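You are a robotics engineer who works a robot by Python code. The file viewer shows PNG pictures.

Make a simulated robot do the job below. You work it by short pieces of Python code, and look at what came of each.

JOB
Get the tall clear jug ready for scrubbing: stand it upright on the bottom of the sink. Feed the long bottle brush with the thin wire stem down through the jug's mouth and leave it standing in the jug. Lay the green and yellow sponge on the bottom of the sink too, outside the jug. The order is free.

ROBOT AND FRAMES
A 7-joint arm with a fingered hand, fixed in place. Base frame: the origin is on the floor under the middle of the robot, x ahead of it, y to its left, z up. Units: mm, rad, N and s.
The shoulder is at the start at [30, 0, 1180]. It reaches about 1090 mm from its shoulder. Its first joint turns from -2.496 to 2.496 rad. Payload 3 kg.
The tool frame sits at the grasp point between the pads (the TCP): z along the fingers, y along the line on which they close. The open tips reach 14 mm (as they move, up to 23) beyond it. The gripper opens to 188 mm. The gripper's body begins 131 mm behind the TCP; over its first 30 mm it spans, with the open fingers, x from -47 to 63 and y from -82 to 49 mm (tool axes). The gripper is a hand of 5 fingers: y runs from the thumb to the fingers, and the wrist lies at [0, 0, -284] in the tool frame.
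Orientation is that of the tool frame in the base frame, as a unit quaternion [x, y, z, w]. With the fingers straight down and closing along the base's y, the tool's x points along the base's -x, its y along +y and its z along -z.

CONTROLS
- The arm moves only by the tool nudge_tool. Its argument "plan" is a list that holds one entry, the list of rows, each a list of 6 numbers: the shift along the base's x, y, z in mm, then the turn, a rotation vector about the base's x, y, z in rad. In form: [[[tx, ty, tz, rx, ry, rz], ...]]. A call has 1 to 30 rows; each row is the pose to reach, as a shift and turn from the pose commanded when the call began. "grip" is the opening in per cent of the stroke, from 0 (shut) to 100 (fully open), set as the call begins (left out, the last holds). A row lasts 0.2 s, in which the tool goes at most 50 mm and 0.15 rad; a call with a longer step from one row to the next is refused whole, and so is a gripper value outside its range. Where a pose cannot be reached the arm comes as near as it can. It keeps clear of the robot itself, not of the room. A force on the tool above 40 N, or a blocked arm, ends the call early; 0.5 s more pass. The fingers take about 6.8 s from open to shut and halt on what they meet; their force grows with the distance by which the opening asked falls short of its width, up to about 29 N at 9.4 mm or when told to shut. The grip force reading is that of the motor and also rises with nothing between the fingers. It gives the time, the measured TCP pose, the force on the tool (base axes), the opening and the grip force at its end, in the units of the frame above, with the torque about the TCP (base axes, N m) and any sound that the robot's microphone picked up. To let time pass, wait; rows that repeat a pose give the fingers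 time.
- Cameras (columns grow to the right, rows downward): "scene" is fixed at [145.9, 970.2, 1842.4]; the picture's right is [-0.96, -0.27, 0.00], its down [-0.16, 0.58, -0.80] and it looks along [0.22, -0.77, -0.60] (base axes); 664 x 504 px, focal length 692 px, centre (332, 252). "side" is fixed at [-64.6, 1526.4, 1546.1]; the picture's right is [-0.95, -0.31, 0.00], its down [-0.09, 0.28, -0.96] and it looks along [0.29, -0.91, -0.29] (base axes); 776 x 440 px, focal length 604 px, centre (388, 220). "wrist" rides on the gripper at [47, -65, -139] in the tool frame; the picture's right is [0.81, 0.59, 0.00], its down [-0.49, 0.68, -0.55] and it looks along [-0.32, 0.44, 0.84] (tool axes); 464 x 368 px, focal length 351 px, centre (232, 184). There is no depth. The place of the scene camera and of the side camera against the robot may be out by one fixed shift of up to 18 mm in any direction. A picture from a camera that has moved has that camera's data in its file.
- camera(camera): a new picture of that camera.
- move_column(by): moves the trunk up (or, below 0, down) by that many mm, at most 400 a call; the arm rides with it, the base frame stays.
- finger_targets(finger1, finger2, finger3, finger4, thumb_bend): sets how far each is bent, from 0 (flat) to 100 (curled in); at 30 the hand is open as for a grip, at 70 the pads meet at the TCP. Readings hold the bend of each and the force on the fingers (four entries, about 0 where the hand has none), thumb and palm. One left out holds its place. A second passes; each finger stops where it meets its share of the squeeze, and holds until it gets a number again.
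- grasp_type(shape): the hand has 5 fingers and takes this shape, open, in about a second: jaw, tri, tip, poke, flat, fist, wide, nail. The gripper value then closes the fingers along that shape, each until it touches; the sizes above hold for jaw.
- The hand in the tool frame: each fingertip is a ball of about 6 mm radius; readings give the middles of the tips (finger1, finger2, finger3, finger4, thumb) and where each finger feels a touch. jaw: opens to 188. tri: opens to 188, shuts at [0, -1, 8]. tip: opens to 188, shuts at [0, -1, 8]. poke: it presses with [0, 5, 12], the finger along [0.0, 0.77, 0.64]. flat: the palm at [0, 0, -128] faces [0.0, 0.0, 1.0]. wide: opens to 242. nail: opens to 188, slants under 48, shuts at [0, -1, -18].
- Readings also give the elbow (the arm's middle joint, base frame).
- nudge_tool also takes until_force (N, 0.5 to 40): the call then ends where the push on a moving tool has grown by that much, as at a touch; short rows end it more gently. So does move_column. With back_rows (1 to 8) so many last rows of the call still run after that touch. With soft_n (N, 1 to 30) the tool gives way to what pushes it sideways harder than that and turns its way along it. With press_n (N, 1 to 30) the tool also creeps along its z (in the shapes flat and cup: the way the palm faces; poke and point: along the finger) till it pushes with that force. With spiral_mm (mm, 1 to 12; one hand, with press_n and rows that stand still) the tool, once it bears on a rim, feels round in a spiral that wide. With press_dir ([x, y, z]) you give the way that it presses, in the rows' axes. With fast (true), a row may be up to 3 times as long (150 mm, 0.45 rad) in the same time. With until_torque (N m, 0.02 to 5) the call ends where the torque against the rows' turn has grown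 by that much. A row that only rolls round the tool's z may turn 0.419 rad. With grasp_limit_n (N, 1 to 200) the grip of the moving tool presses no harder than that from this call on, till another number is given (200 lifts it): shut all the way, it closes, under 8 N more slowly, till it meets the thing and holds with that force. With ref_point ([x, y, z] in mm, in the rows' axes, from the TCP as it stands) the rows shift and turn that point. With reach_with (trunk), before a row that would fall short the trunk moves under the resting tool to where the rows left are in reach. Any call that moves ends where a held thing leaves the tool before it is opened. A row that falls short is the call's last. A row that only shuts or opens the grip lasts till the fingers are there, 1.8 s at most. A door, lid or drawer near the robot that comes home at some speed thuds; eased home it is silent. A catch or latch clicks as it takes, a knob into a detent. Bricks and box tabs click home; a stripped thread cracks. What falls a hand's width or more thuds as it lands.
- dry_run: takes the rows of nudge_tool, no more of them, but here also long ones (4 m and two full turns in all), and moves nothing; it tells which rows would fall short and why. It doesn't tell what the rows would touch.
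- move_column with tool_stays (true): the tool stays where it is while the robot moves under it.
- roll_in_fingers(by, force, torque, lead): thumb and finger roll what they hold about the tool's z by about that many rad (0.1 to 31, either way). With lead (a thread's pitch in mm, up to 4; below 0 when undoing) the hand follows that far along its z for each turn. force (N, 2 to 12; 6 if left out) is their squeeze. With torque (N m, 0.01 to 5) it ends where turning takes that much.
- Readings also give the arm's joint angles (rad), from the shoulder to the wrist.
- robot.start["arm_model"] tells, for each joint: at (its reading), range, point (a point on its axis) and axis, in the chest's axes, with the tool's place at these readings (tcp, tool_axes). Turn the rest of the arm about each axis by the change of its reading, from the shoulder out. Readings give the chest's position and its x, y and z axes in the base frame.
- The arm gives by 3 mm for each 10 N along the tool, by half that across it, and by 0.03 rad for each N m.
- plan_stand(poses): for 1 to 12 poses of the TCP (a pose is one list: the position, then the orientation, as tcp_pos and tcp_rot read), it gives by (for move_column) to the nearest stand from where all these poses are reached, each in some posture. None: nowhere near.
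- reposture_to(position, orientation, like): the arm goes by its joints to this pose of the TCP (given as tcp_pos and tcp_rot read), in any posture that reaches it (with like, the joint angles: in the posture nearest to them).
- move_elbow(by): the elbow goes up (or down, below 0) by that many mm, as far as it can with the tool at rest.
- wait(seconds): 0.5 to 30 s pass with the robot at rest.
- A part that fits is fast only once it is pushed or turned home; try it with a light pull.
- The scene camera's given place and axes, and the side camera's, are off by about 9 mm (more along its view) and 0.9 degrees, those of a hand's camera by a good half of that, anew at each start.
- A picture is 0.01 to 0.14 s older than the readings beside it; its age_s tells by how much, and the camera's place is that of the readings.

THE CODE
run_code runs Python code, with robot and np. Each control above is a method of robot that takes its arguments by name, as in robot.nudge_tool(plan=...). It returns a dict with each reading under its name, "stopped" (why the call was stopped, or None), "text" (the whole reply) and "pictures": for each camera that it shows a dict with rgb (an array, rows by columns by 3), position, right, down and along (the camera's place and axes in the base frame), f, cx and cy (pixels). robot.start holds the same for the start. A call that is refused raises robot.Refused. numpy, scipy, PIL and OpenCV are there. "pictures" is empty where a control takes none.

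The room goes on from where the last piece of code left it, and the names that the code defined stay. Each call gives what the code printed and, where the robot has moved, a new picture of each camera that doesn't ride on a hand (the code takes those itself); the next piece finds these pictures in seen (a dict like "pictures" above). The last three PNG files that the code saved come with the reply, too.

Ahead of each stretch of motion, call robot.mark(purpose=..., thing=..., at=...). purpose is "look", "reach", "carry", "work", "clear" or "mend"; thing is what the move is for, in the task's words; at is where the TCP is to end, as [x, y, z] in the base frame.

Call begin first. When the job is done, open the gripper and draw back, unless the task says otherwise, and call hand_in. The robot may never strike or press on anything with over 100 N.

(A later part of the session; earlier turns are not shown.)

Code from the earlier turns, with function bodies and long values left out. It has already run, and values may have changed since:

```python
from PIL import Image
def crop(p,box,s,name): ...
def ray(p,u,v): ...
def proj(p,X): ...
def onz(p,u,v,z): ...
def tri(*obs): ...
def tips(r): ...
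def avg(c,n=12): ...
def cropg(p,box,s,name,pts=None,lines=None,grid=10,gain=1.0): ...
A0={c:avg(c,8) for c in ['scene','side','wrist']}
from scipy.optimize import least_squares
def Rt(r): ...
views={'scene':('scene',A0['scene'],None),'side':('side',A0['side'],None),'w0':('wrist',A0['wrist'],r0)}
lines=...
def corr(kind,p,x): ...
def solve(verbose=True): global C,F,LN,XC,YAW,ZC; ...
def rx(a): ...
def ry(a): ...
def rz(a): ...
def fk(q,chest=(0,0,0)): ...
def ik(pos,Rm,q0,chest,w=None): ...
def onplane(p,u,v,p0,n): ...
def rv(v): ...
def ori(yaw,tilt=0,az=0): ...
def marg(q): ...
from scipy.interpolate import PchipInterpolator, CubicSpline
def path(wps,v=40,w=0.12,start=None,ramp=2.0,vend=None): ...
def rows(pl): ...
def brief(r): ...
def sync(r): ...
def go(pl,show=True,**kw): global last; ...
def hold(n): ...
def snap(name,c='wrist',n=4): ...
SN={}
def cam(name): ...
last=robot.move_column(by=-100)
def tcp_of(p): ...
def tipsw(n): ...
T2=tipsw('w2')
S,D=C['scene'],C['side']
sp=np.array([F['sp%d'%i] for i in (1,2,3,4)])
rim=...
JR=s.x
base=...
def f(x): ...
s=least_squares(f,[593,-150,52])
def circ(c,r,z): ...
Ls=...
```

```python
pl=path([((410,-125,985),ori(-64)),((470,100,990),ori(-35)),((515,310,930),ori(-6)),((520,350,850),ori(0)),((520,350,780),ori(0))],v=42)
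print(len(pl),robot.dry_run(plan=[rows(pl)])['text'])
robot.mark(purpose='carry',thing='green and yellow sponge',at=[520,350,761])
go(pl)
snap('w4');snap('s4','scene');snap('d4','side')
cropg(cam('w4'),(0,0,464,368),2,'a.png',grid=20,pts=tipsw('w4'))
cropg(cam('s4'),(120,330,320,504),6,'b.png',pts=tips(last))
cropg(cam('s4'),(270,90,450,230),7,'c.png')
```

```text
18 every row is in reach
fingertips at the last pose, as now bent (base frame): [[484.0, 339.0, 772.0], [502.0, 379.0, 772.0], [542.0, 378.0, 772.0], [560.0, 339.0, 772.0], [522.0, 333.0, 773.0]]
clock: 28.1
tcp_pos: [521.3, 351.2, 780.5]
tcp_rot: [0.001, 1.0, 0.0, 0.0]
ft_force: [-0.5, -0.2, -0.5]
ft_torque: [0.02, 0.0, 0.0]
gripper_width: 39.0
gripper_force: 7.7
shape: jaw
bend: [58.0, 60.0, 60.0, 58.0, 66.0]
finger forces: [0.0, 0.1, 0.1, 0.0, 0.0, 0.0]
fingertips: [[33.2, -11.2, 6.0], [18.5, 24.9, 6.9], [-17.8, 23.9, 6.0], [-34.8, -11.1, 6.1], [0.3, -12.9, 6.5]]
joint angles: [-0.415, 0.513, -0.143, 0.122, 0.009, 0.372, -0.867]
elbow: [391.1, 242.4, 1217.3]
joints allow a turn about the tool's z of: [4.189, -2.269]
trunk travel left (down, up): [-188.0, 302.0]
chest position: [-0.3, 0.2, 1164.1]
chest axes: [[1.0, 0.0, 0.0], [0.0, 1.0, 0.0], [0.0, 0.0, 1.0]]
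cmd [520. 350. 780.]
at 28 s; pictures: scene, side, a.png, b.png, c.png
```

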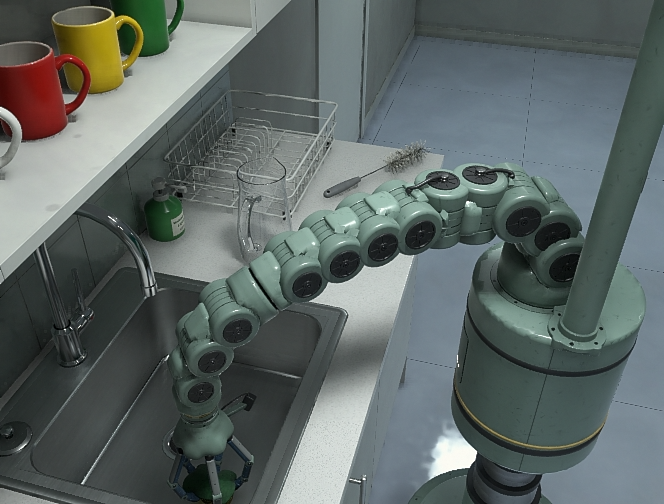

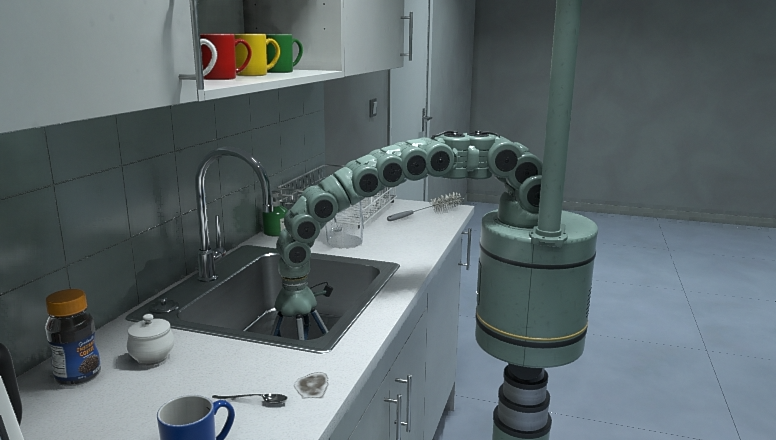

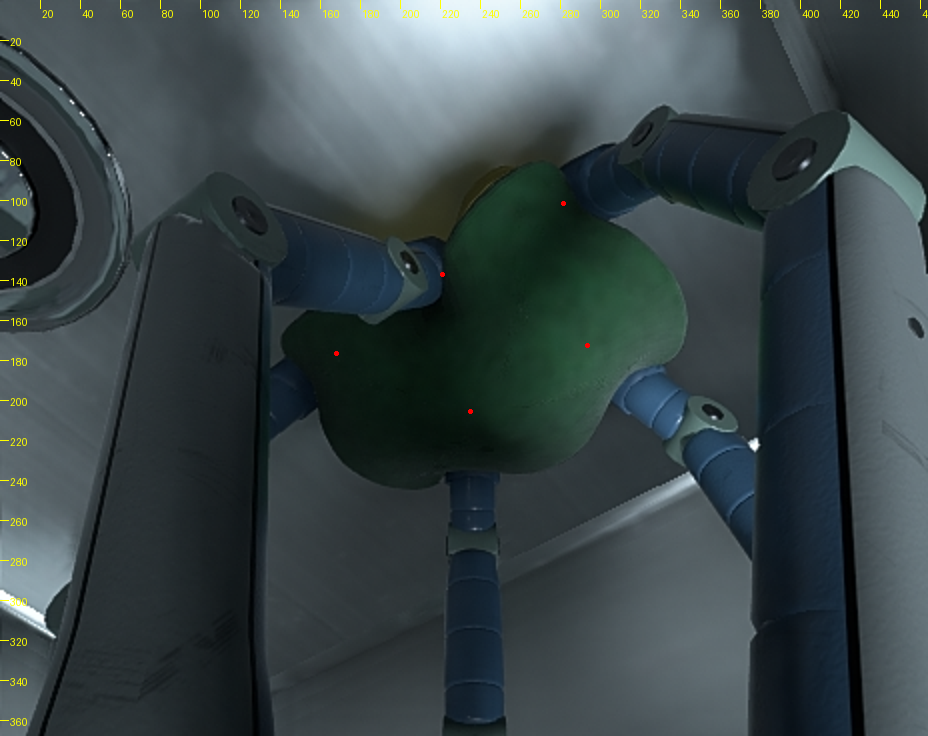

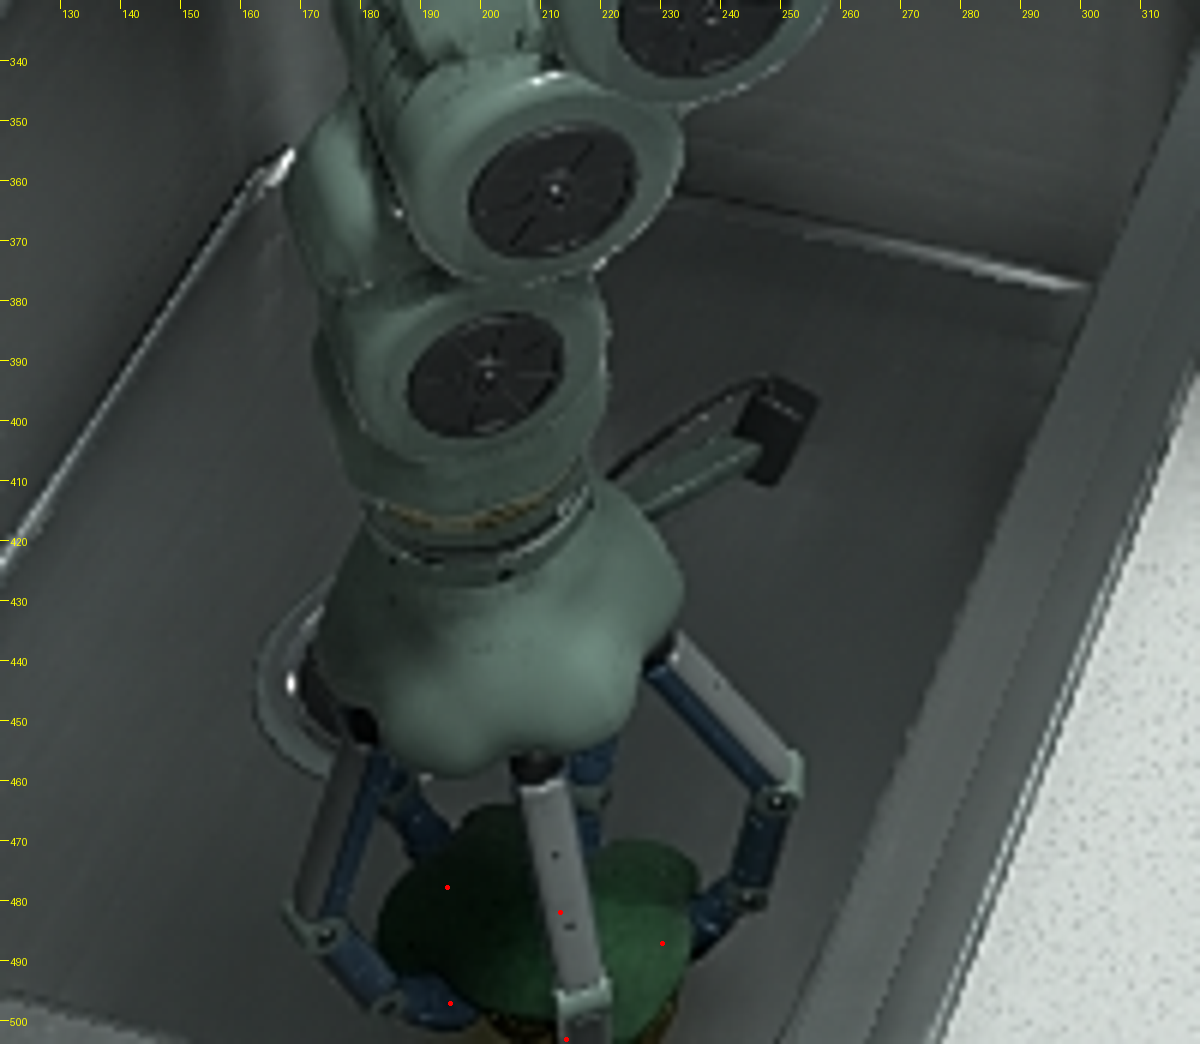

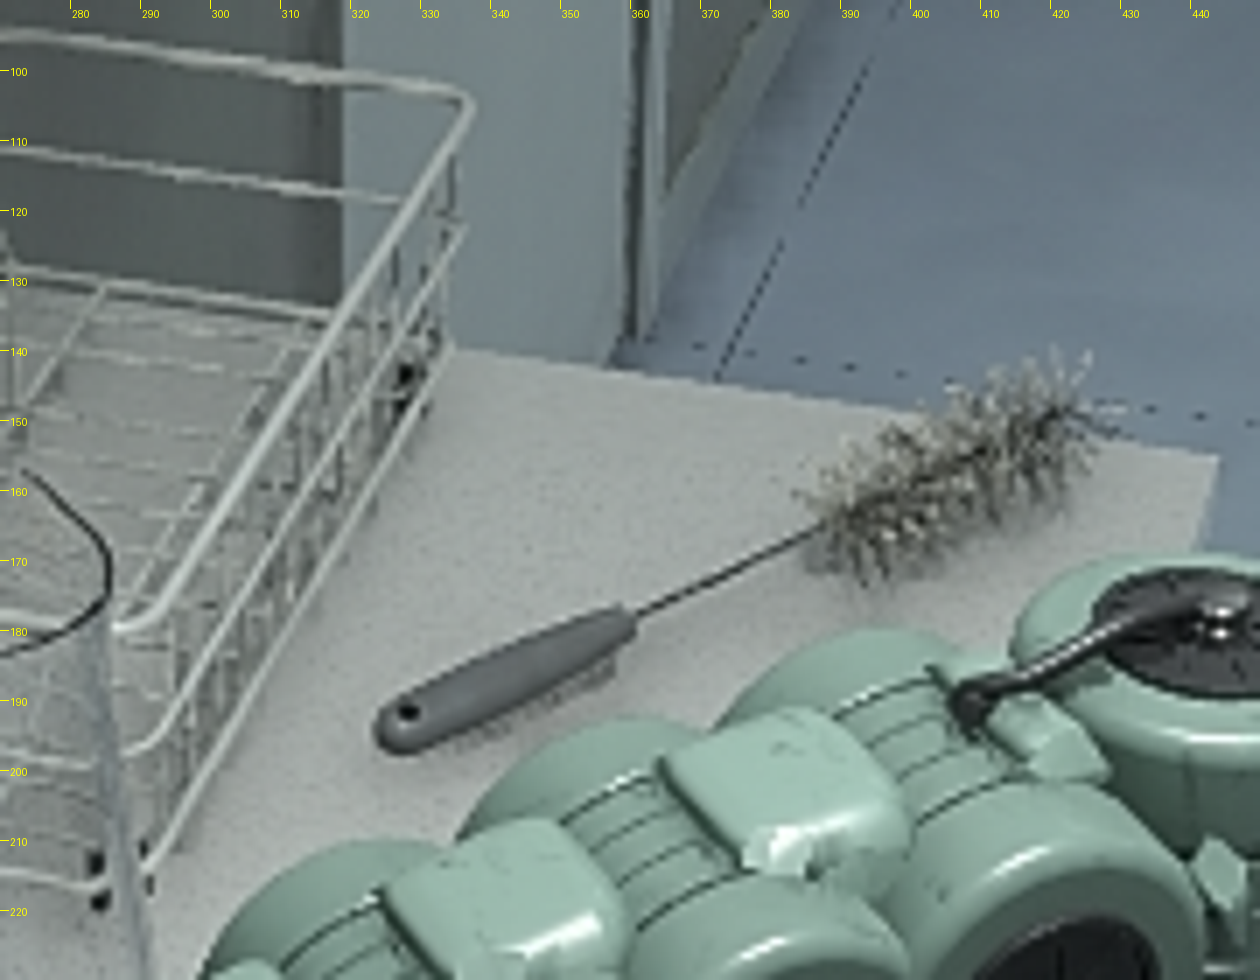

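```python
dr=[(cam('w4'),*uv) for uv in [(2,19),(31,45),(54,80),(65,118),(50,152),(18,166)]]+[(C['w0'],*uv) for uv in [(186,159),(237,159),(211,137),(212,181.5)]]+[(S,*uv) for uv in [(162.3,445),(210,437),(190,422),(182,461)]]
s=least_squares(lambda x:[np.linalg.norm(onz(c,u,w,x[2])[:2]-x[:2])-x[3] for c,u,w in dr],[620,247,736,45]);print(s.x,s.fun.round(1))
zb=s.x[2]
r=go([(np.array([520,350,z]),ori(0)) for z in (775,770,766,762,759,756)],until_force=2.0)
```

```text
[620.548 247.924 738.61   45.441] [-0.  -0.8 -0.9  1.1  1.1  0.5  0.8 -0.5  0.2 -0.6 -1.2  0.7 -0.3  0.1]
clock: 30.1
tcp_pos: [520.6, 350.3, 755.6]
tcp_rot: [0.002, 1.0, 0.0, 0.001]
ft_force: [-0.3, 0.5, 0.7]
ft_torque: [0.01, -0.03, -0.01]
gripper_width: 38.9
gripper_force: 8.1
shape: jaw
bend: [58.0, 60.0, 60.0, 58.0, 66.0]
finger forces: [0.0, 0.0, 0.0, 0.0, 0.1, 0.0]
fingertips: [[33.2, -11.2, 6.0], [18.5, 24.5, 5.7], [-16.4, 24.0, 6.4], [-34.8, -11.1, 6.1], [0.3, -12.9, 6.5]]
joint angles: [-0.415, 0.534, -0.141, 0.112, -0.012, 0.365, -0.86]
elbow: [398.1, 242.4, 1197.1]
joints allow a turn about the tool's z of: [4.014, -2.269]
trunk travel left (down, up): [-188.0, 302.0]
chest position: [-0.4, 0.2, 1164.0]
chest axes: [[1.0, 0.0, 0.0001], [0.0, 1.0, 0.0], [-0.0001, 0.0, 1.0]]
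stopped in row 6: the force on the tool changed by as much as was asked; the commanded pose now lies on the row's line, as far along as the tool got
cmd [520.6 350.3 755.6]
at 30 s; pictures: scene, side
```

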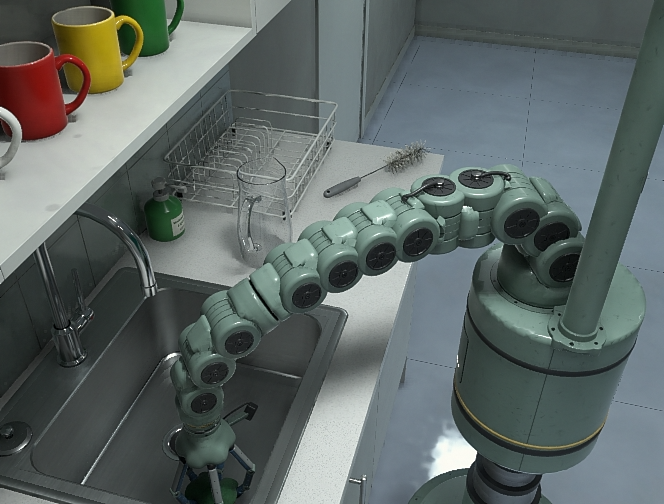

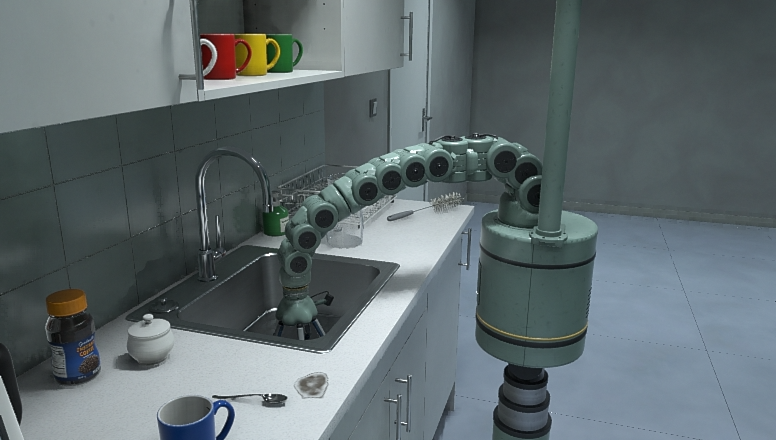

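```python
robot.mark(purpose='clear',thing='green and yellow sponge',at=[520,350,756])
r=go(hold(1),grip=64)
from functools import lru_cache
@lru_cache(None)
def fing(rt):
    def pts(x):
        a=np.array([x[0],x[0]-x[1],x[0]-1.67*x[1]]);L=np.array([72,48,36])
        return np.vstack([[40,-133],np.array([40,-133])+np.cumsum(np.stack([L*np.sin(a),L*np.cos(a)],1),0)])
    zt=8 if rt<=101 else 8-(rt-100)*0.75
    s=least_squares(lambda x:pts(x)[-1]-[rt,zt],[.6,.7]);return pts(s.x)
for rt in (100,74,60,53,35,17): print(rt,fing(rt).round(0).tolist())
ANG=np.radians([-18,54,126,198,-90])
def hand(p,M,rts):
    if np.isscalar(rts): rts=[rts]*5
    out=[]
    for a,rt in zip(ANG,rts):
        f=fing(round(rt));f=np.vstack([np.linspace(f[i],f[i+1],10) for i in range(3)])
        out.append(np.array(p)+np.stack([f[:,0]*np.cos(a),f[:,0]*np.sin(a),f[:,1]],1)@M.T)
    return np.array(out)
rr=SN['w2'][2]
cropg(cam('d2'),(360,150,450,235),10,'a.png',lines=hand(rr['tcp_pos'],Rt(rr).as_matrix(),74))
rr=SN['w3'][2]
cropg(cam('d3'),(360,170,450,265),10,'b.png',lines=hand(rr['tcp_pos'],Rt(rr).as_matrix(),[40,35,35,41,19]))
snap('w5');views.pop('w5');views.pop('w4',0)
cropg(cam('w5'),(0,0,464,368),2,'c.png',grid=20,pts=tipsw('w5'))
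```

```text
clock: 31.4
tcp_pos: [520.7, 350.4, 755.2]
tcp_rot: [0.002, 1.0, 0.0, 0.0]
ft_force: [-0.3, 0.7, 0.0]
mean force: [0.06, 0.06, 0.63]
ft_torque: [0.01, -0.01, -0.01]
gripper_width: 122.3
gripper_force: 0.0
shape: jaw
bend: [44.0, 44.0, 44.0, 44.0, 44.0]
finger forces: [0.1, 0.1, 0.0, 0.0, 0.0, 0.0]
fingertips: [[63.9, -21.1, 6.7], [40.0, 53.9, 7.3], [-40.6, 53.8, 7.7], [-64.3, -21.5, 8.5], [0.0, -66.5, 7.2]]
joint angles: [-0.417, 0.534, -0.141, 0.11, -0.012, 0.367, -0.86]
elbow: [393.4, 240.3, 1194.2]
joints allow a turn about the tool's z of: [4.014, -2.269]
trunk travel left (down, up): [-188.0, 302.0]
chest position: [-0.3, 0.2, 1164.0]
chest axes: [[1.0, 0.0, 0.0], [0.0, 1.0, 0.0], [0.0, 0.0, 1.0]]
cmd [520.6 350.3 755.6]
100 [[40.0, -133.0], [80.0, -73.0], [95.0, -28.0], [100.0, 8.0]]
74 [[40.0, -133.0], [82.0, -74.0], [85.0, -26.0], [74.0, 8.0]]
60 [[40.0, -133.0], [78.0, -72.0], [76.0, -24.0], [60.0, 8.0]]
53 [[40.0, -133.0], [76.0, -71.0], [71.0, -23.0], [53.0, 8.0]]
35 [[40.0, -133.0], [69.0, -67.0], [57.0, -20.0], [35.0, 8.0]]
17 [[40.0, -133.0], [58.0, -63.0], [42.0, -18.0], [17.0, 8.0]]
at 31 s; pictures: scene, side, a.png, b.png, c.png
```

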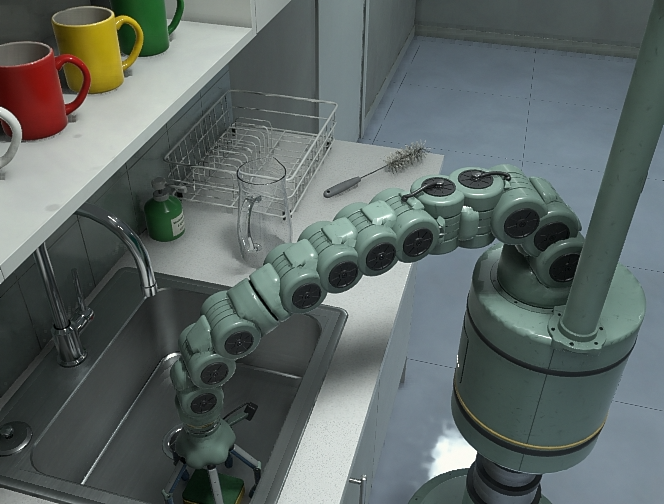

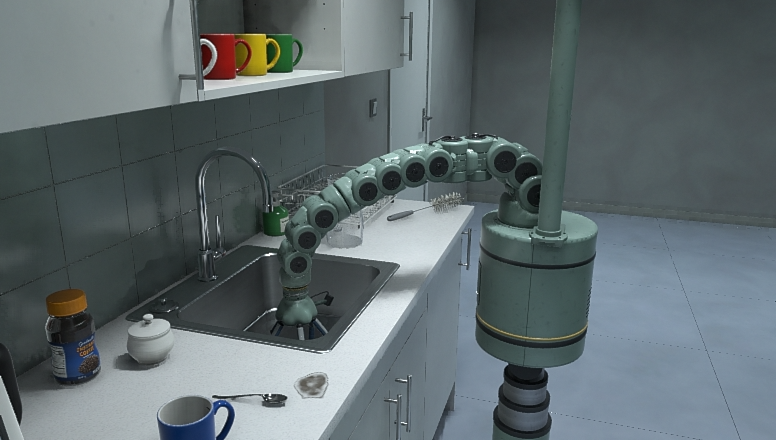

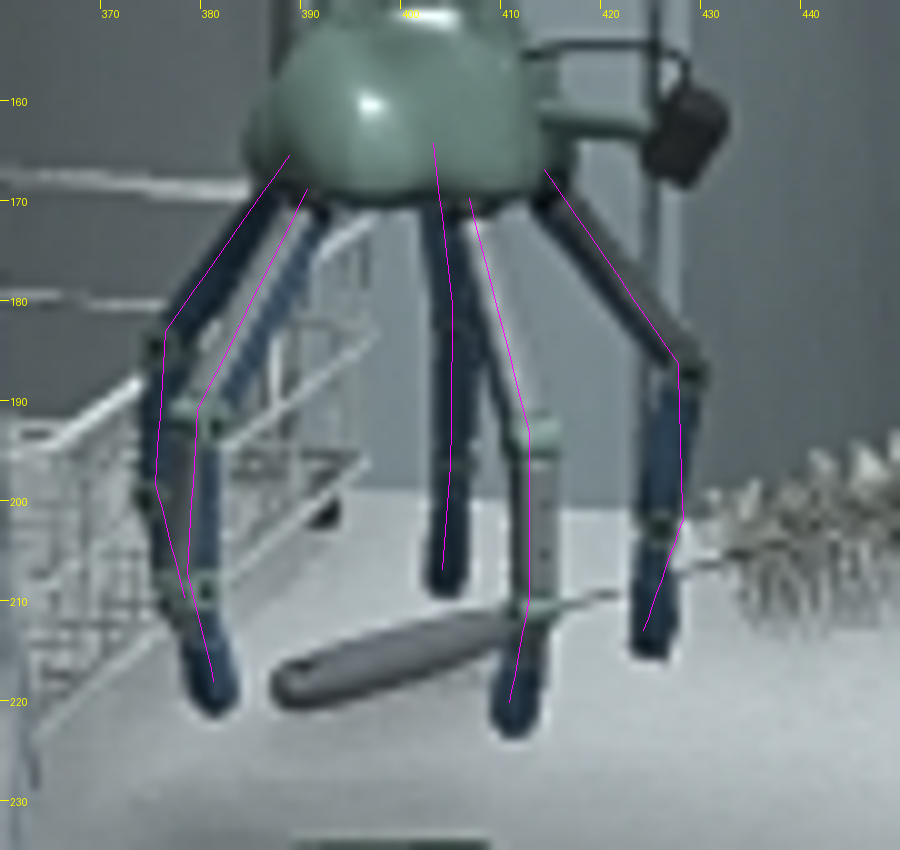

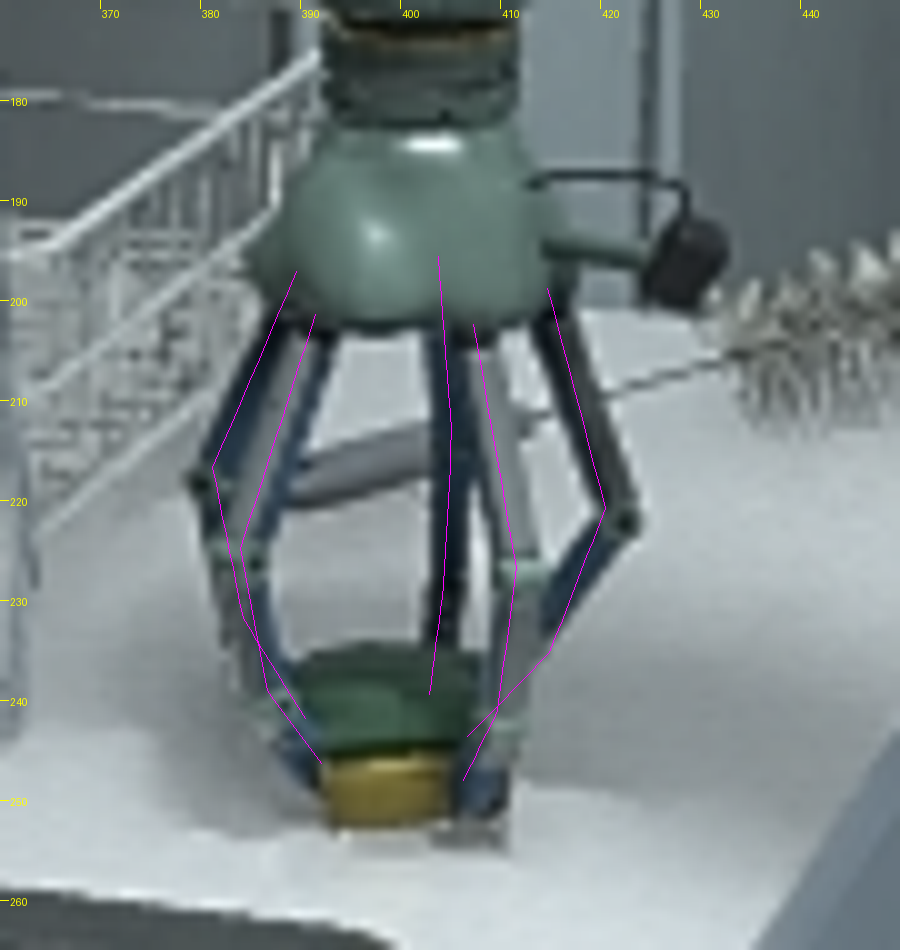

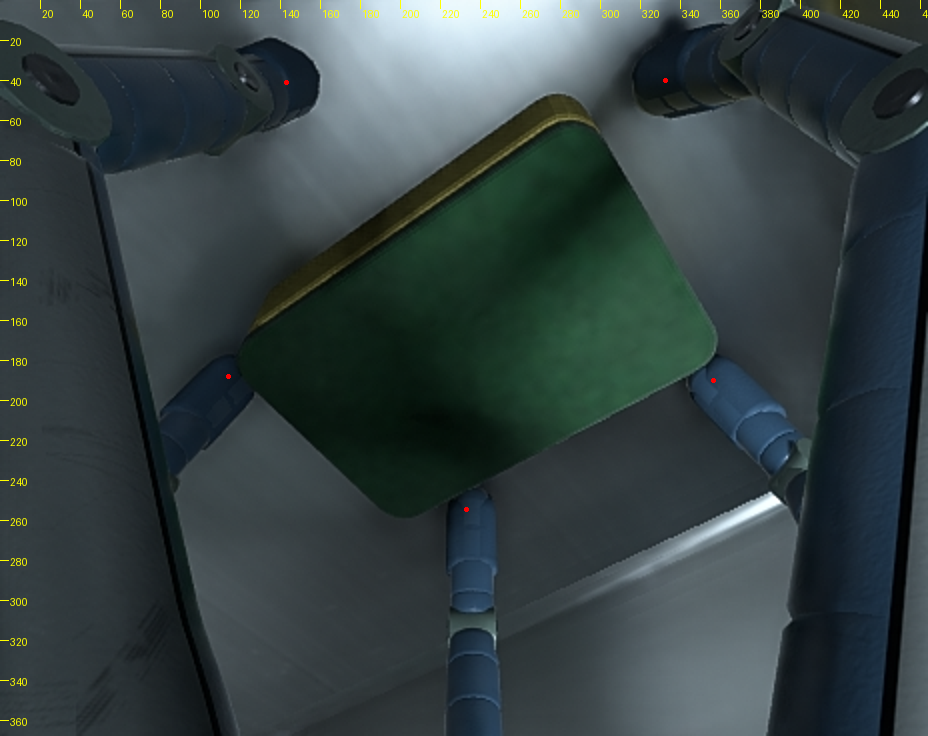

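```python
@lru_cache(None)
def fing(rt):
    def pts(x):
        a=np.array([x[0],x[0]-x[1],x[0]-1.3*x[1]]);L=np.array([76,46,33])
        return np.vstack([[36,-129],np.array([36,-129])+np.cumsum(np.stack([L*np.sin(a),L*np.cos(a)],1),0)])
    zt=8 if rt<=101 else 8-(rt-100)*0.7
    s=least_squares(lambda x:pts(x)[-1]-[rt,zt],[.6,.7]);return pts(s.x)
from scipy.spatial import cKDTree
def jugpts(c,zb,hd=92):
    hs=np.arange(0,211,3);rs=np.interp(hs,[0,30,70,110,160,188,210],[53,57,58,54,48,45.5,49]);a=np.radians(np.arange(-180,180,4));o=[]
    for h,r in zip(hs,rs):
        rr=r+14*np.clip((h-180)/30,0,1)**1.5*np.exp(-((np.pi-abs(a))/0.4)**2)
        o.append(np.stack([rr*np.cos(a),rr*np.sin(a),0*a+h],1))
    t=np.linspace(0,1,60);hc=PchipInterpolator([0,.15,.3,.5,.75,1],[[46,178],[78,182],[100,160],[103,125],[88,85],[58,62]])(t)
    for d in [(8,0,0),(-8,0,0),(0,9,0),(0,-9,0),(0,0,8),(0,0,-8)]: o.append(np.stack([hc[:,0],0*t,hc[:,1]],1)+d)
    return np.vstack(o)@rz(np.radians(hd)).T+[c[0],c[1],zb]
a=np.linspace(0,np.pi,40)
tap=np.vstack([np.linspace([633,250,1112],[633,250,1150],10),np.stack([725-92*np.cos(a),0*a+250,1150+92*np.sin(a)],1),np.linspace([817,250,1150],[817,250,910],30)])
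rack=np.vstack([np.vstack([np.linspace([x,y,z],[x,-680,z],120),np.linspace([x,y,z],[860,y,z],80)]) for x,y,z in [(561,-251,1042),(565,-255,1012),(569,-259,985),(573,-263,955),(577,-267,925)]])
KT=cKDTree(tap);KR=cKDTree(rack)
def dcab(X): return np.hypot(np.clip(565-X[:,0],0,None),np.clip(1413-X[:,2],0,None))
def dcount(X):
    ins=np.minimum.reduce([X[:,0]-415,765-X[:,0],X[:,1]-28,468-X[:,1]])
    top=X[:,2]-910
    d=np.where(ins>0,np.minimum(np.hypot(ins,np.clip(top,0,None)),X[:,2]-737),top)
    return np.where(X[:,0]<277,np.hypot(277-X[:,0],np.clip(top,0,None)),d)
def check(pl,rts,jug=None,held=None,every=1):
    q=np.array(last['joint angles']);chs=np.array(last['chest position']);KJ=cKDTree(jug) if jug is not None else None
    for i,(p,M) in enumerate(pl):
        q,e=ik(p,M,q,chs);pts=fk(q,chs)[2];pts=np.vstack([np.linspace(pts[k],pts[k+1],4) for k in range(3,13)]+[p-M[:,2]*z for z in (190,160)])
        H=hand(p,M,rts).reshape(-1,3);cp=(p+M@[52,-72,-152])[None]
        def m(f): return int(min((f(pts)-52).min(),(f(H)-7).min(),(f(cp)-22).min()))
        s=f'{i} {p.round(0)} q{q.round(2)} e{e:.0f} cab{m(dcab)} cnt{m(dcount)} tap{m(lambda X:KT.query(X)[0]-13)} rack{m(lambda X:KR.query(X)[0]-2)}'
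        if KJ: s+=f' jug{m(lambda X:KJ.query(X)[0])}'
        if held is not None:
            X=p+held@M.T;s+=f' | held cnt{dcount(X).min():.0f} tap{KT.query(X)[0].min()-13:.0f} rack{KR.query(X)[0].min():.0f} cab{dcab(X).min():.0f} body{np.hypot(X[:,0],X[:,1]).min()-175:.0f}'
            if KJ: s+=f' jug{KJ.query(X)[0].min():.0f}'
        if i%every==0 or i==len(pl)-1: print(s)
J0=jugpts((591,-145.5),907)
Mg=ori(-7,18,0);pg=np.array([591,-145.5,1081])-8*Mg[:,2]
KJ=cKDTree(J0)
for rt in (60,56,54,52):
    H=hand(pg,Mg,rt);d=KJ.query(H)[0];print(rt,(d.min(1)-6).round(1),d.argmin(1),(d[:,:24].min(1)-7).round(1))
plj=path([((520,350,830),ori(0)),((500,310,980),ori(0,3,0)),((455,110,1100),ori(-3,16,0)),((490,-100,1155),ori(-7,25,0)),((560,-145.5,1135),ori(-7,24,0))],v=42)
plj2=path([(pg,Mg)],start=plj[-1],v=20,w=.06)
check(plj+plj2,88,J0)
print(robot.dry_run(plan=[rows(plj+plj2)])['text'])
```

```text
60 [2.7 5.9 7.  5.  7. ] [29 29 29 24 29] [17.7 18.1  7.4  4.7 11.1]
56 [-1.   2.   3.1  2.   3. ] [29 29 29 27 29] [14.6 14.9  4.7  1.6  8.9]
54 [-2.6  0.1  1.1  0.4  1. ] [29 29 29 29 29] [13.  13.3  3.2  0.   7.9]
52 [-4.3 -1.7 -0.7 -1.4 -0.9] [29 29 29 29 29] [11.5 11.7  1.7 -1.5  6.8]
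0 [521. 350. 772.] q[-0.41  0.52 -0.15  0.12  0.    0.37 -0.86] e0 cab212 cnt12 tap89 rack473 jug315
1 [520. 350. 804.] q[-0.4   0.49 -0.16  0.13  0.03  0.38 -0.87] e0 cab188 cnt12 tap87 rack480 jug320
2 [520. 349. 844.] q[-0.39  0.46 -0.17  0.15  0.07  0.39 -0.88] e0 cab157 cnt11 tap86 rack488 jug313
3 [516. 344. 884.] q[-0.37  0.42 -0.18  0.17  0.11  0.4  -0.9 ] e0 cab128 cnt8 tap86 rack499 jug303
4 [511. 334. 923.] q[-0.36  0.38 -0.19  0.2   0.16  0.4  -0.92] e0 cab106 cnt5 tap86 rack495 jug289
5 [504. 320. 960.] q[-0.35  0.33 -0.2   0.23  0.2   0.39 -0.95] e0 cab93 cnt32 tap81 rack478 jug273
6 [496. 300. 994.] q[-0.35  0.28 -0.2   0.26  0.24  0.38 -1.  ] e0 cab84 cnt64 tap57 rack457 jug254
7 [ 486.  271. 1021.] q[-0.35  0.23 -0.2   0.31  0.28  0.36 -1.07] e0 cab90 cnt87 tap54 rack430 jug232
8 [ 477.  239. 1043.] q[-0.34  0.19 -0.19  0.36  0.3   0.33 -1.13] e0 cab102 cnt106 tap70 rack401 jug208
9 [ 468.  204. 1061.] q[-0.33  0.14 -0.18  0.41  0.3   0.3  -1.2 ] e0 cab113 cnt121 tap95 rack369 jug186
10 [ 460.  168. 1077.] q[-0.31  0.1  -0.16  0.45  0.29  0.28 -1.27] e0 cab124 cnt133 tap102 rack338 jug165
11 [ 456.  130. 1092.] q[-0.27  0.07 -0.15  0.48  0.28  0.26 -1.33] e0 cab135 cnt145 tap112 rack306 jug143
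12 [ 455.   93. 1106.] q[-0.2   0.04 -0.12  0.5   0.25  0.25 -1.41] e0 cab142 cnt156 tap131 rack274 jug116
13 [ 458.   54. 1119.] q[-0.11  0.02 -0.1   0.51  0.22  0.24 -1.48] e0 cab144 cnt167 tap155 rack242 jug94
14 [ 462.   16. 1132.] q[-0.01  0.01 -0.06  0.52  0.18  0.23 -1.56] e0 cab144 cnt176 tap182 rack212 jug79
15 [ 468.  -22. 1142.] q[ 0.09  0.   -0.03  0.52  0.15  0.22 -1.65] e0 cab142 cnt184 tap213 rack184 jug62
16 [ 477.  -61. 1151.] q[ 0.2   0.01  0.    0.51  0.11  0.23 -1.73] e0 cab136 cnt191 tap245 rack158 jug53
17 [ 489.  -99. 1155.] q[ 0.28  0.03  0.04  0.49  0.08  0.23 -1.8 ] e0 cab125 cnt194 tap277 rack134 jug60
18 [ 518. -126. 1149.] q[ 0.31  0.07  0.05  0.45  0.07  0.25 -1.84] e0 cab101 cnt188 tap296 rack104 jug51
19 [ 546. -140. 1140.] q[ 0.31  0.1   0.05  0.41  0.07  0.26 -1.85] e0 cab77 cnt180 tap306 rack83 jug39
20 [ 560. -146. 1135.] q[ 0.31  0.12  0.05  0.4   0.07  0.27 -1.85] e0 cab65 cnt175 tap311 rack74 jug32
21 [ 563. -146. 1130.] q[ 0.3   0.13  0.05  0.39  0.07  0.27 -1.84] e0 cab61 cnt171 tap310 rack69 jug29
22 [ 570. -146. 1119.] q[ 0.3   0.15  0.04  0.38  0.07  0.28 -1.83] e0 cab53 cnt162 tap310 rack58 jug23
23 [ 578. -146. 1105.] q[ 0.29  0.17  0.04  0.36  0.07  0.29 -1.82] e0 cab41 cnt150 tap309 rack45 jug20
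24 [ 585. -146. 1094.] q[ 0.28  0.19  0.03  0.34  0.06  0.3  -1.8 ] e0 cab34 cnt141 tap309 rack35 jug23
25 [ 589. -146. 1089.] q[ 0.28  0.19  0.03  0.34  0.06  0.31 -1.8 ] e0 cab32 cnt137 tap309 rack31 jug24
every row is in reach
fingertips at the last pose, as now bent (base frame): [[529.0, -158.0, 1063.0], [560.0, -87.0, 1072.0], [635.0, -96.0, 1097.0], [650.0, -174.0, 1101.0], [584.0, -212.0, 1081.0]]
at 31 s; pictures: scene, side
```

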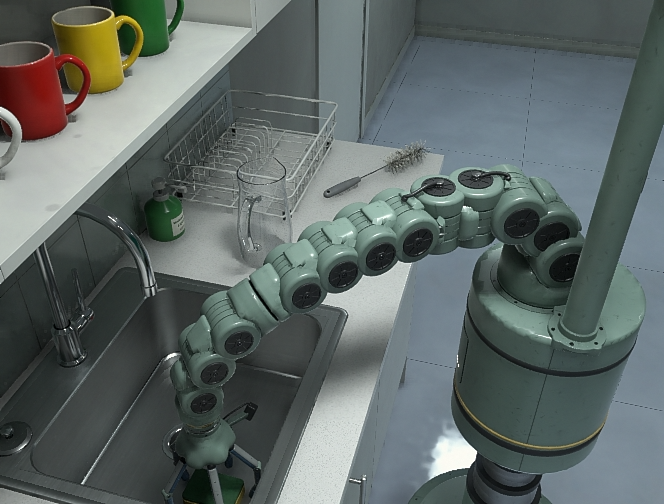

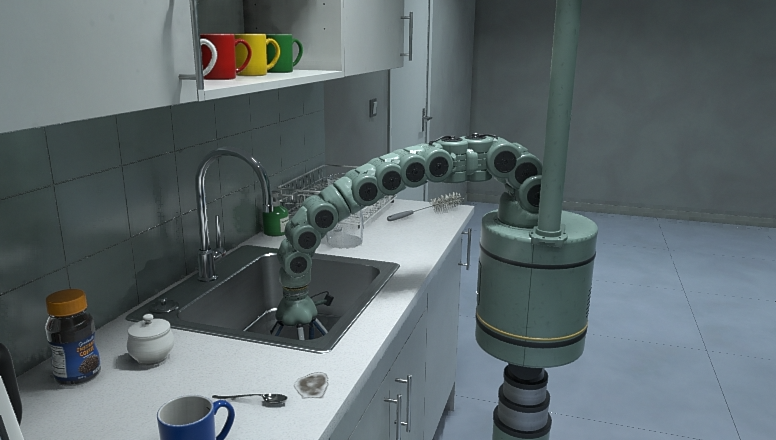

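```python
plj=path([((522,349,830),ori(0)),((518,320,960),ori(0,2,0)),((462,110,1100),ori(-3,16,0)),((492,-95,1150),ori(-7,24,0)),((562,-145.5,1135),ori(-7,23,0))],v=42)
check(plj,88,J0,every=2)
robot.mark(purpose='reach',thing='tall clear jug',at=[588,-146,1089])
go(plj,grip=86)
snap('w6');snap('s6','scene');snap('d6','side')
Ls=[circ(JR,JR[3],JR[2]),circ(JR,54,ZC)]
cropg(cam('w6'),(0,0,464,368),3,'a.png',grid=20,pts=tipsw('w6'),lines=Ls)
cropg(cam('s6'),(200,60,380,280),5,'b.png',pts=tips(last))
cropg(cam('d6'),(290,30,450,260),5,'c.png',pts=tips(last))
```

```text
0 [521. 350. 772.] q[-0.41  0.52 -0.15  0.12  0.    0.37 -0.87] e0 cab212 cnt13 tap89 rack473 jug315
2 [522. 348. 844.] q[-0.39  0.46 -0.16  0.14  0.07  0.39 -0.89] e0 cab157 cnt14 tap83 rack487 jug311
4 [520. 333. 922.] q[-0.36  0.39 -0.18  0.18  0.13  0.41 -0.92] e0 cab102 cnt14 tap78 rack494 jug286
6 [512. 298. 992.] q[-0.33  0.3  -0.19  0.24  0.21  0.4  -1.  ] e0 cab73 cnt63 tap46 rack453 jug247
8 [ 490.  238. 1040.] q[-0.32  0.2  -0.19  0.35  0.28  0.34 -1.13] e0 cab91 cnt103 tap60 rack397 jug201
10 [ 470.  169. 1076.] q[-0.3   0.11 -0.16  0.44  0.28  0.28 -1.26] e0 cab116 cnt132 tap93 rack336 jug160
12 [ 462.   95. 1105.] q[-0.2   0.05 -0.12  0.49  0.24  0.25 -1.4 ] e0 cab135 cnt156 tap124 rack273 jug115
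14 [ 468.   19. 1129.] q[-0.02  0.02 -0.07  0.51  0.18  0.23 -1.55] e0 cab138 cnt174 tap177 rack211 jug75
16 [ 481.  -58. 1147.] q[ 0.18  0.02  0.    0.5   0.11  0.23 -1.71] e0 cab131 cnt188 tap241 rack156 jug48
18 [ 520. -124. 1145.] q[ 0.3   0.07  0.05  0.44  0.06  0.25 -1.82] e0 cab96 cnt186 tap294 rack101 jug47
20 [ 562. -146. 1135.] q[ 0.3   0.13  0.05  0.38  0.06  0.28 -1.84] e0 cab59 cnt176 tap310 rack74 jug31
clock: 36.1
tcp_pos: [563.1, -145.7, 1135.6]
tcp_rot: [0.057, 0.978, 0.016, 0.198]
ft_force: [0.3, 0.6, -0.2]
ft_torque: [-0.03, -0.02, -0.04]
gripper_width: 157.4
gripper_force: 0.1
shape: jaw
bend: [36.0, 36.0, 36.0, 36.0, 37.0]
finger forces: [0.0, 0.0, 0.0, 0.1, 0.0, 0.0]
fingertips: [[82.9, -27.3, 7.0], [50.9, 69.8, 8.1], [-50.5, 69.9, 8.4], [-82.9, -26.6, 8.4], [0.1, -86.8, 6.6]]
joint angles: [0.148, 0.126, 0.197, 0.375, -0.288, 0.288, -1.677]
elbow: [255.6, -118.1, 1514.0]
joints allow a turn about the tool's z of: [5.236, -1.571]
trunk travel left (down, up): [-188.0, 302.0]
chest position: [-0.6, 0.3, 1164.0]
chest axes: [[1.0, 0.0, 0.0003], [0.0, 1.0, -0.0001], [-0.0003, 0.0001, 1.0]]
cmd [ 562.  -145.5 1135. ]
at 36 s; pictures: scene, side, a.png, b.png, c.png
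```

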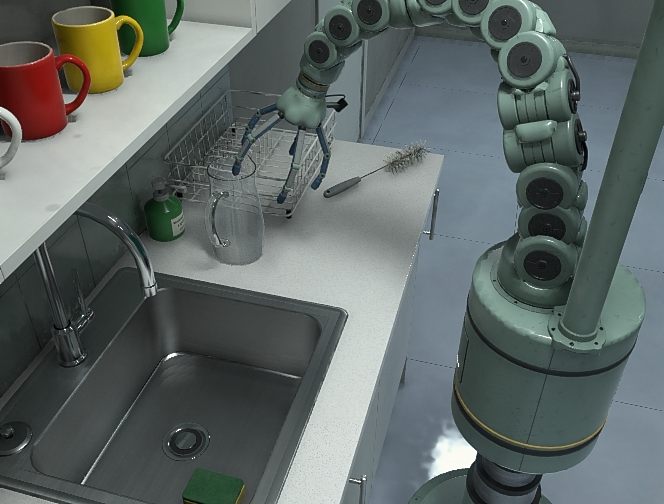

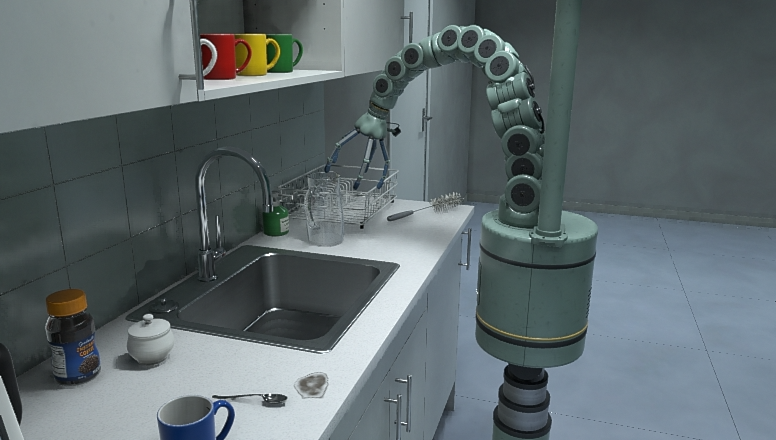

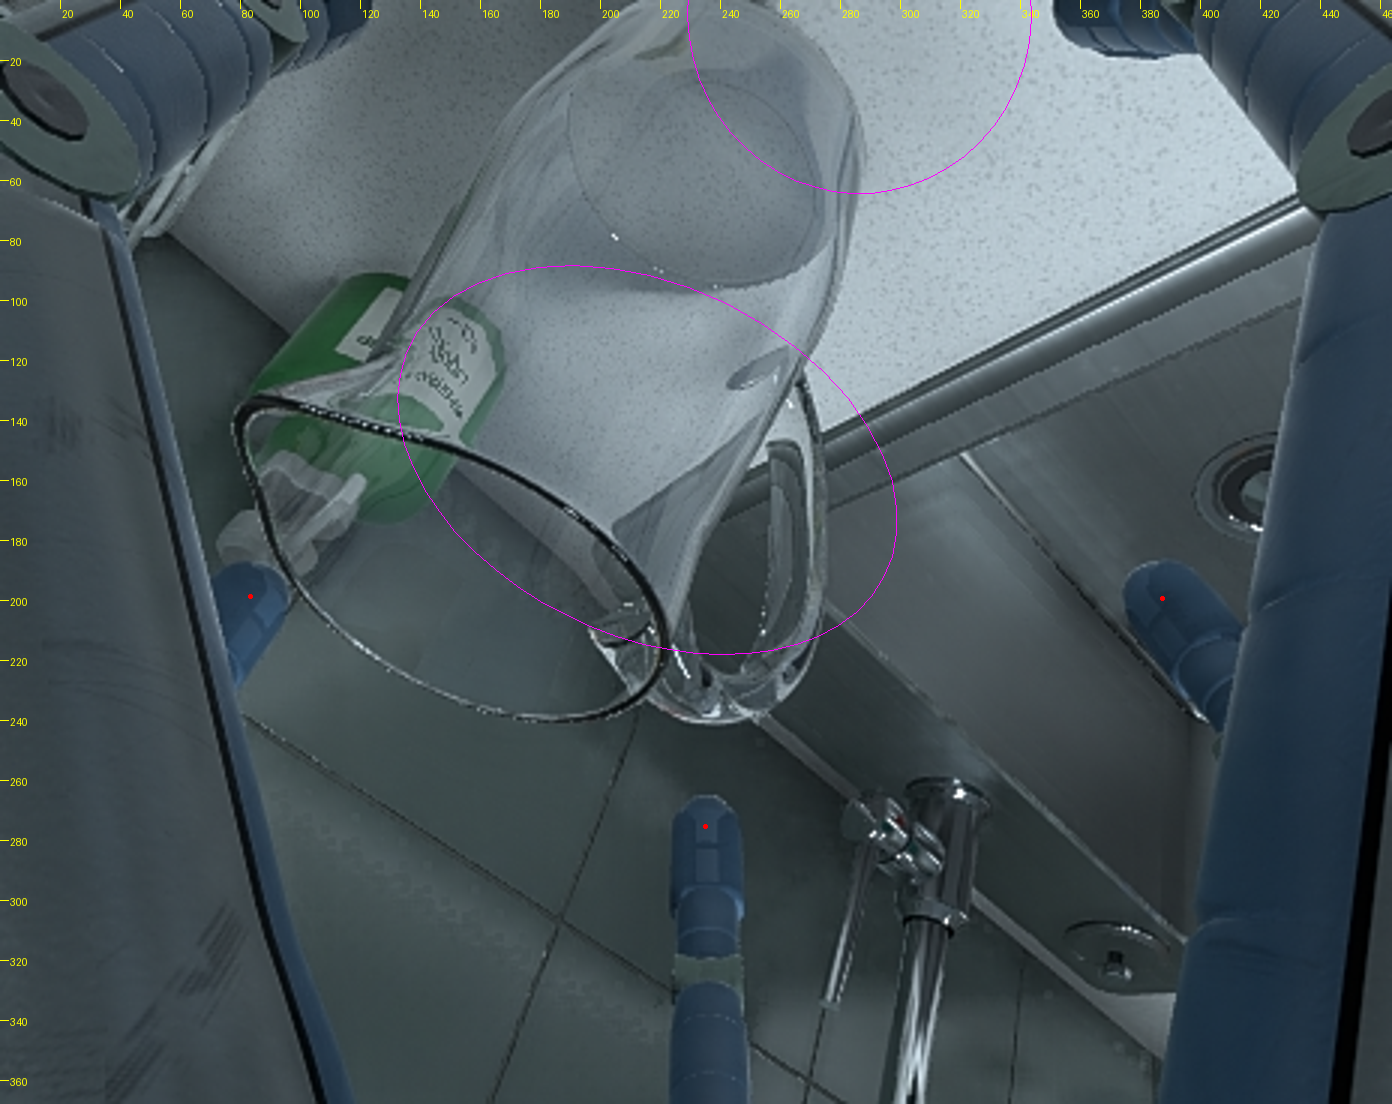

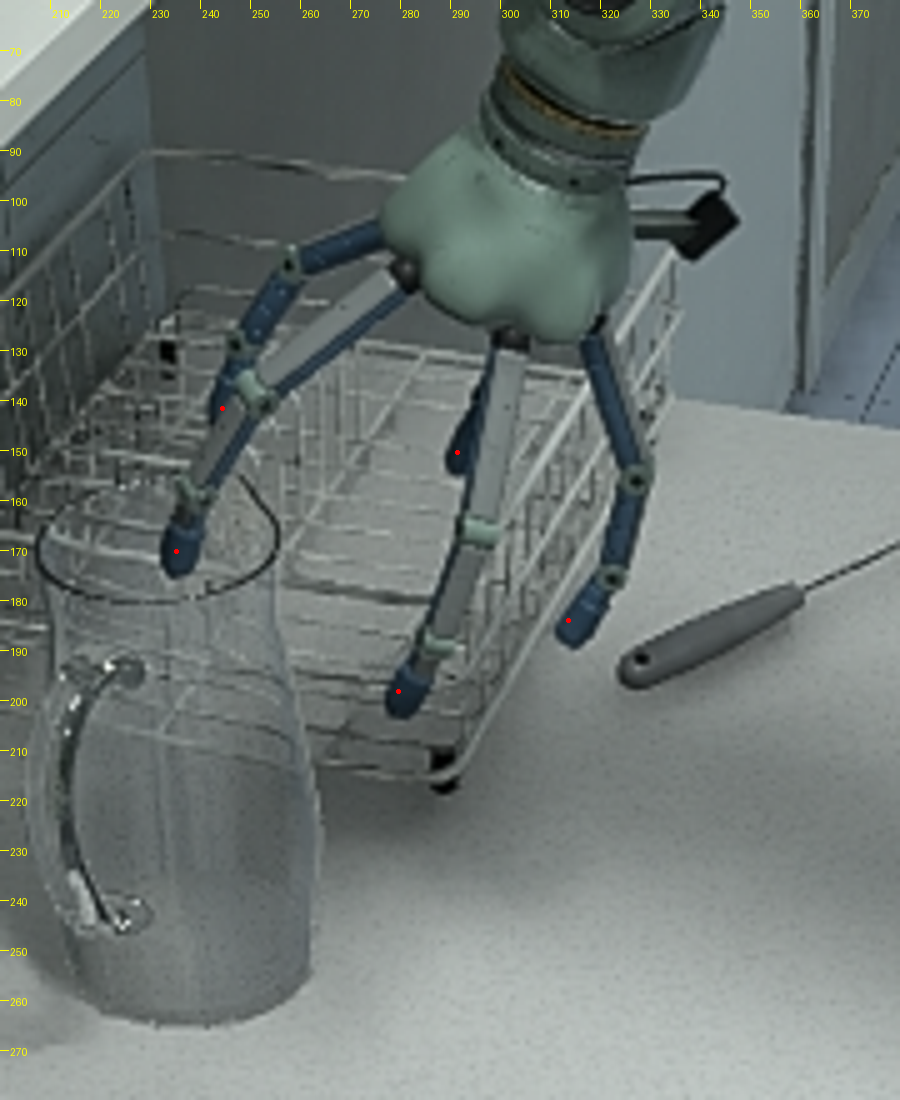

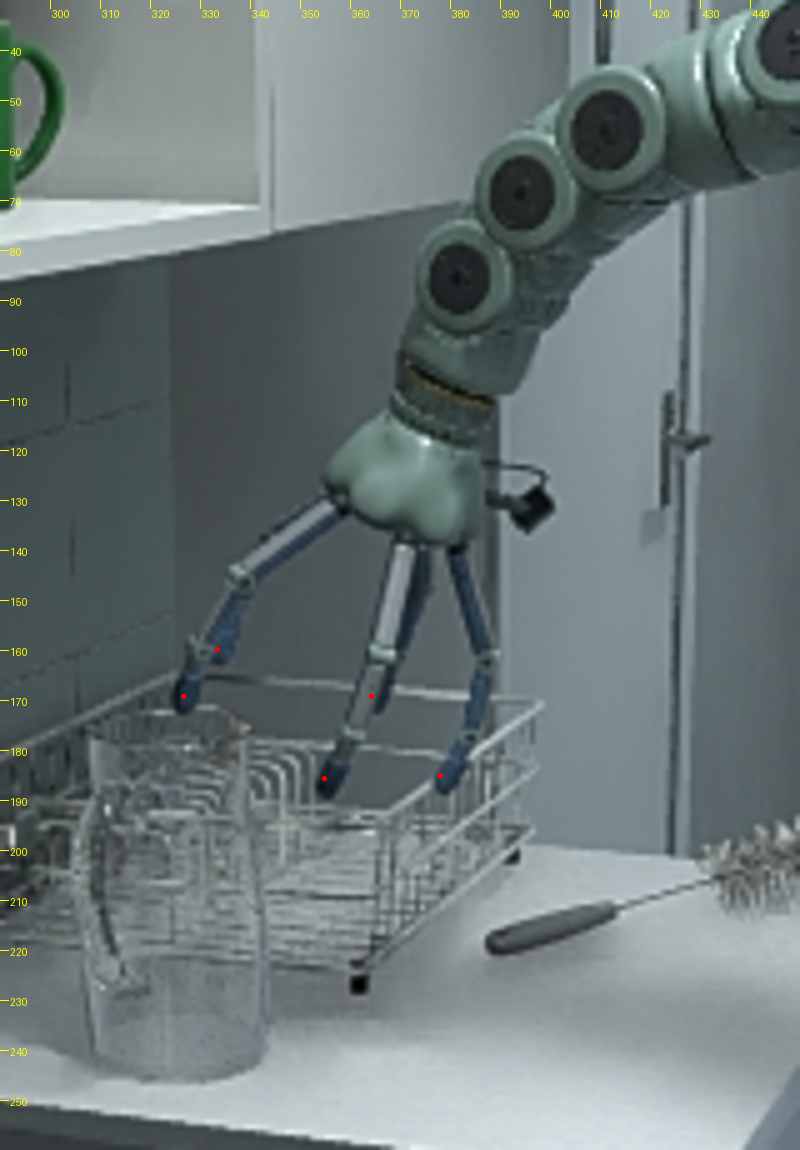

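```python
views.pop('w6',0)
W6=cam('w6');S6=cam('s6')
rim=[(S6,207.3,168),(S6,211,176),(S6,220,179.5),(S6,232,180.3),(S6,246,177.7),(S6,254,172),(S6,255.7,167),(S6,211,162),
(W6,160,152.5),(W6,190,170.5),(W6,212,192),(W6,221.5,216),(W6,212,233),(W6,186,240),(W6,150,234),(W6,120,217),(W6,100,197)]
s=least_squares(lambda x:[np.linalg.norm(onz(c,u,w,x[2])[:2]-x[:2])-x[3] for c,u,w in rim],[650,-150,1115,46]);print('rim',s.x,s.fun.round(1));JR2=s.x
sp=onz(W6,80.5,135,JR2[2]);print('spout',sp,np.degrees(np.arctan2(*(JR2[:2]-sp[:2])[::-1])),np.linalg.norm(JR2[:2]-sp[:2]))
h=tri((S6,209,212),(W6,258,232));print('handle',h,np.degrees(np.arctan2(*(h[0][:2]-JR2[:2])[::-1])))
print(tri((S6,225,194),(W6,207,209)),tri((S6,226,243),(W6,255,123)))
a=SN['s4'][1]['rgb'].astype(int);b=seen['scene']['rgb'].astype(int);c=SN['s6'][1]['rgb'].astype(int)
Image.fromarray(np.hstack([np.clip(abs(A0['scene']['rgb']-b)*3,0,255),np.clip(abs(c-b)*3,0,255)]).astype(np.uint8)).save('a.png')
Image.fromarray(np.clip(abs(A0['side']['rgb']-seen['side']['rgb'].astype(int))*3,0,255).astype(np.uint8)).save('b.png')
cropg(W6,(0,0,464,368),2,'c.png',grid=20,lines=[circ(JR2,JR2[3],JR2[2]),circ(JR2,54,ZC),circ(JR2,58,ZC+70),circ(JR2,45.5,ZC+188),circ(JR2,48,ZC+160)])
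```

```text
rim [ 656.293 -143.457 1116.618   49.372] [-1.3  0.3  0.3  0.5  2.3  1.3  0.3 -0.9 -0.3 -1.3 -0.9 -0.7 -1.5 -1.2  2.1  1.3 -0.2]
spout [ 651.25  -205.932 1116.618] 85.38482824063783 62.67883155525393
handle (array([ 664.2,  -41. , 1072. ]), [array([0.2, 0.3]), array([-0.6,  0.5])]) 85.58693263373648
(array([ 657.4,  -98.4, 1086. ]), [array([-1.8, -2.4]), array([ 5.9, -4.6])]) (array([659. , -88.3, 965.3]), [array([-0.6, -0.5]), array([ 1.3, -1.1])])
at 36 s; pictures: a.png, b.png, c.png
```

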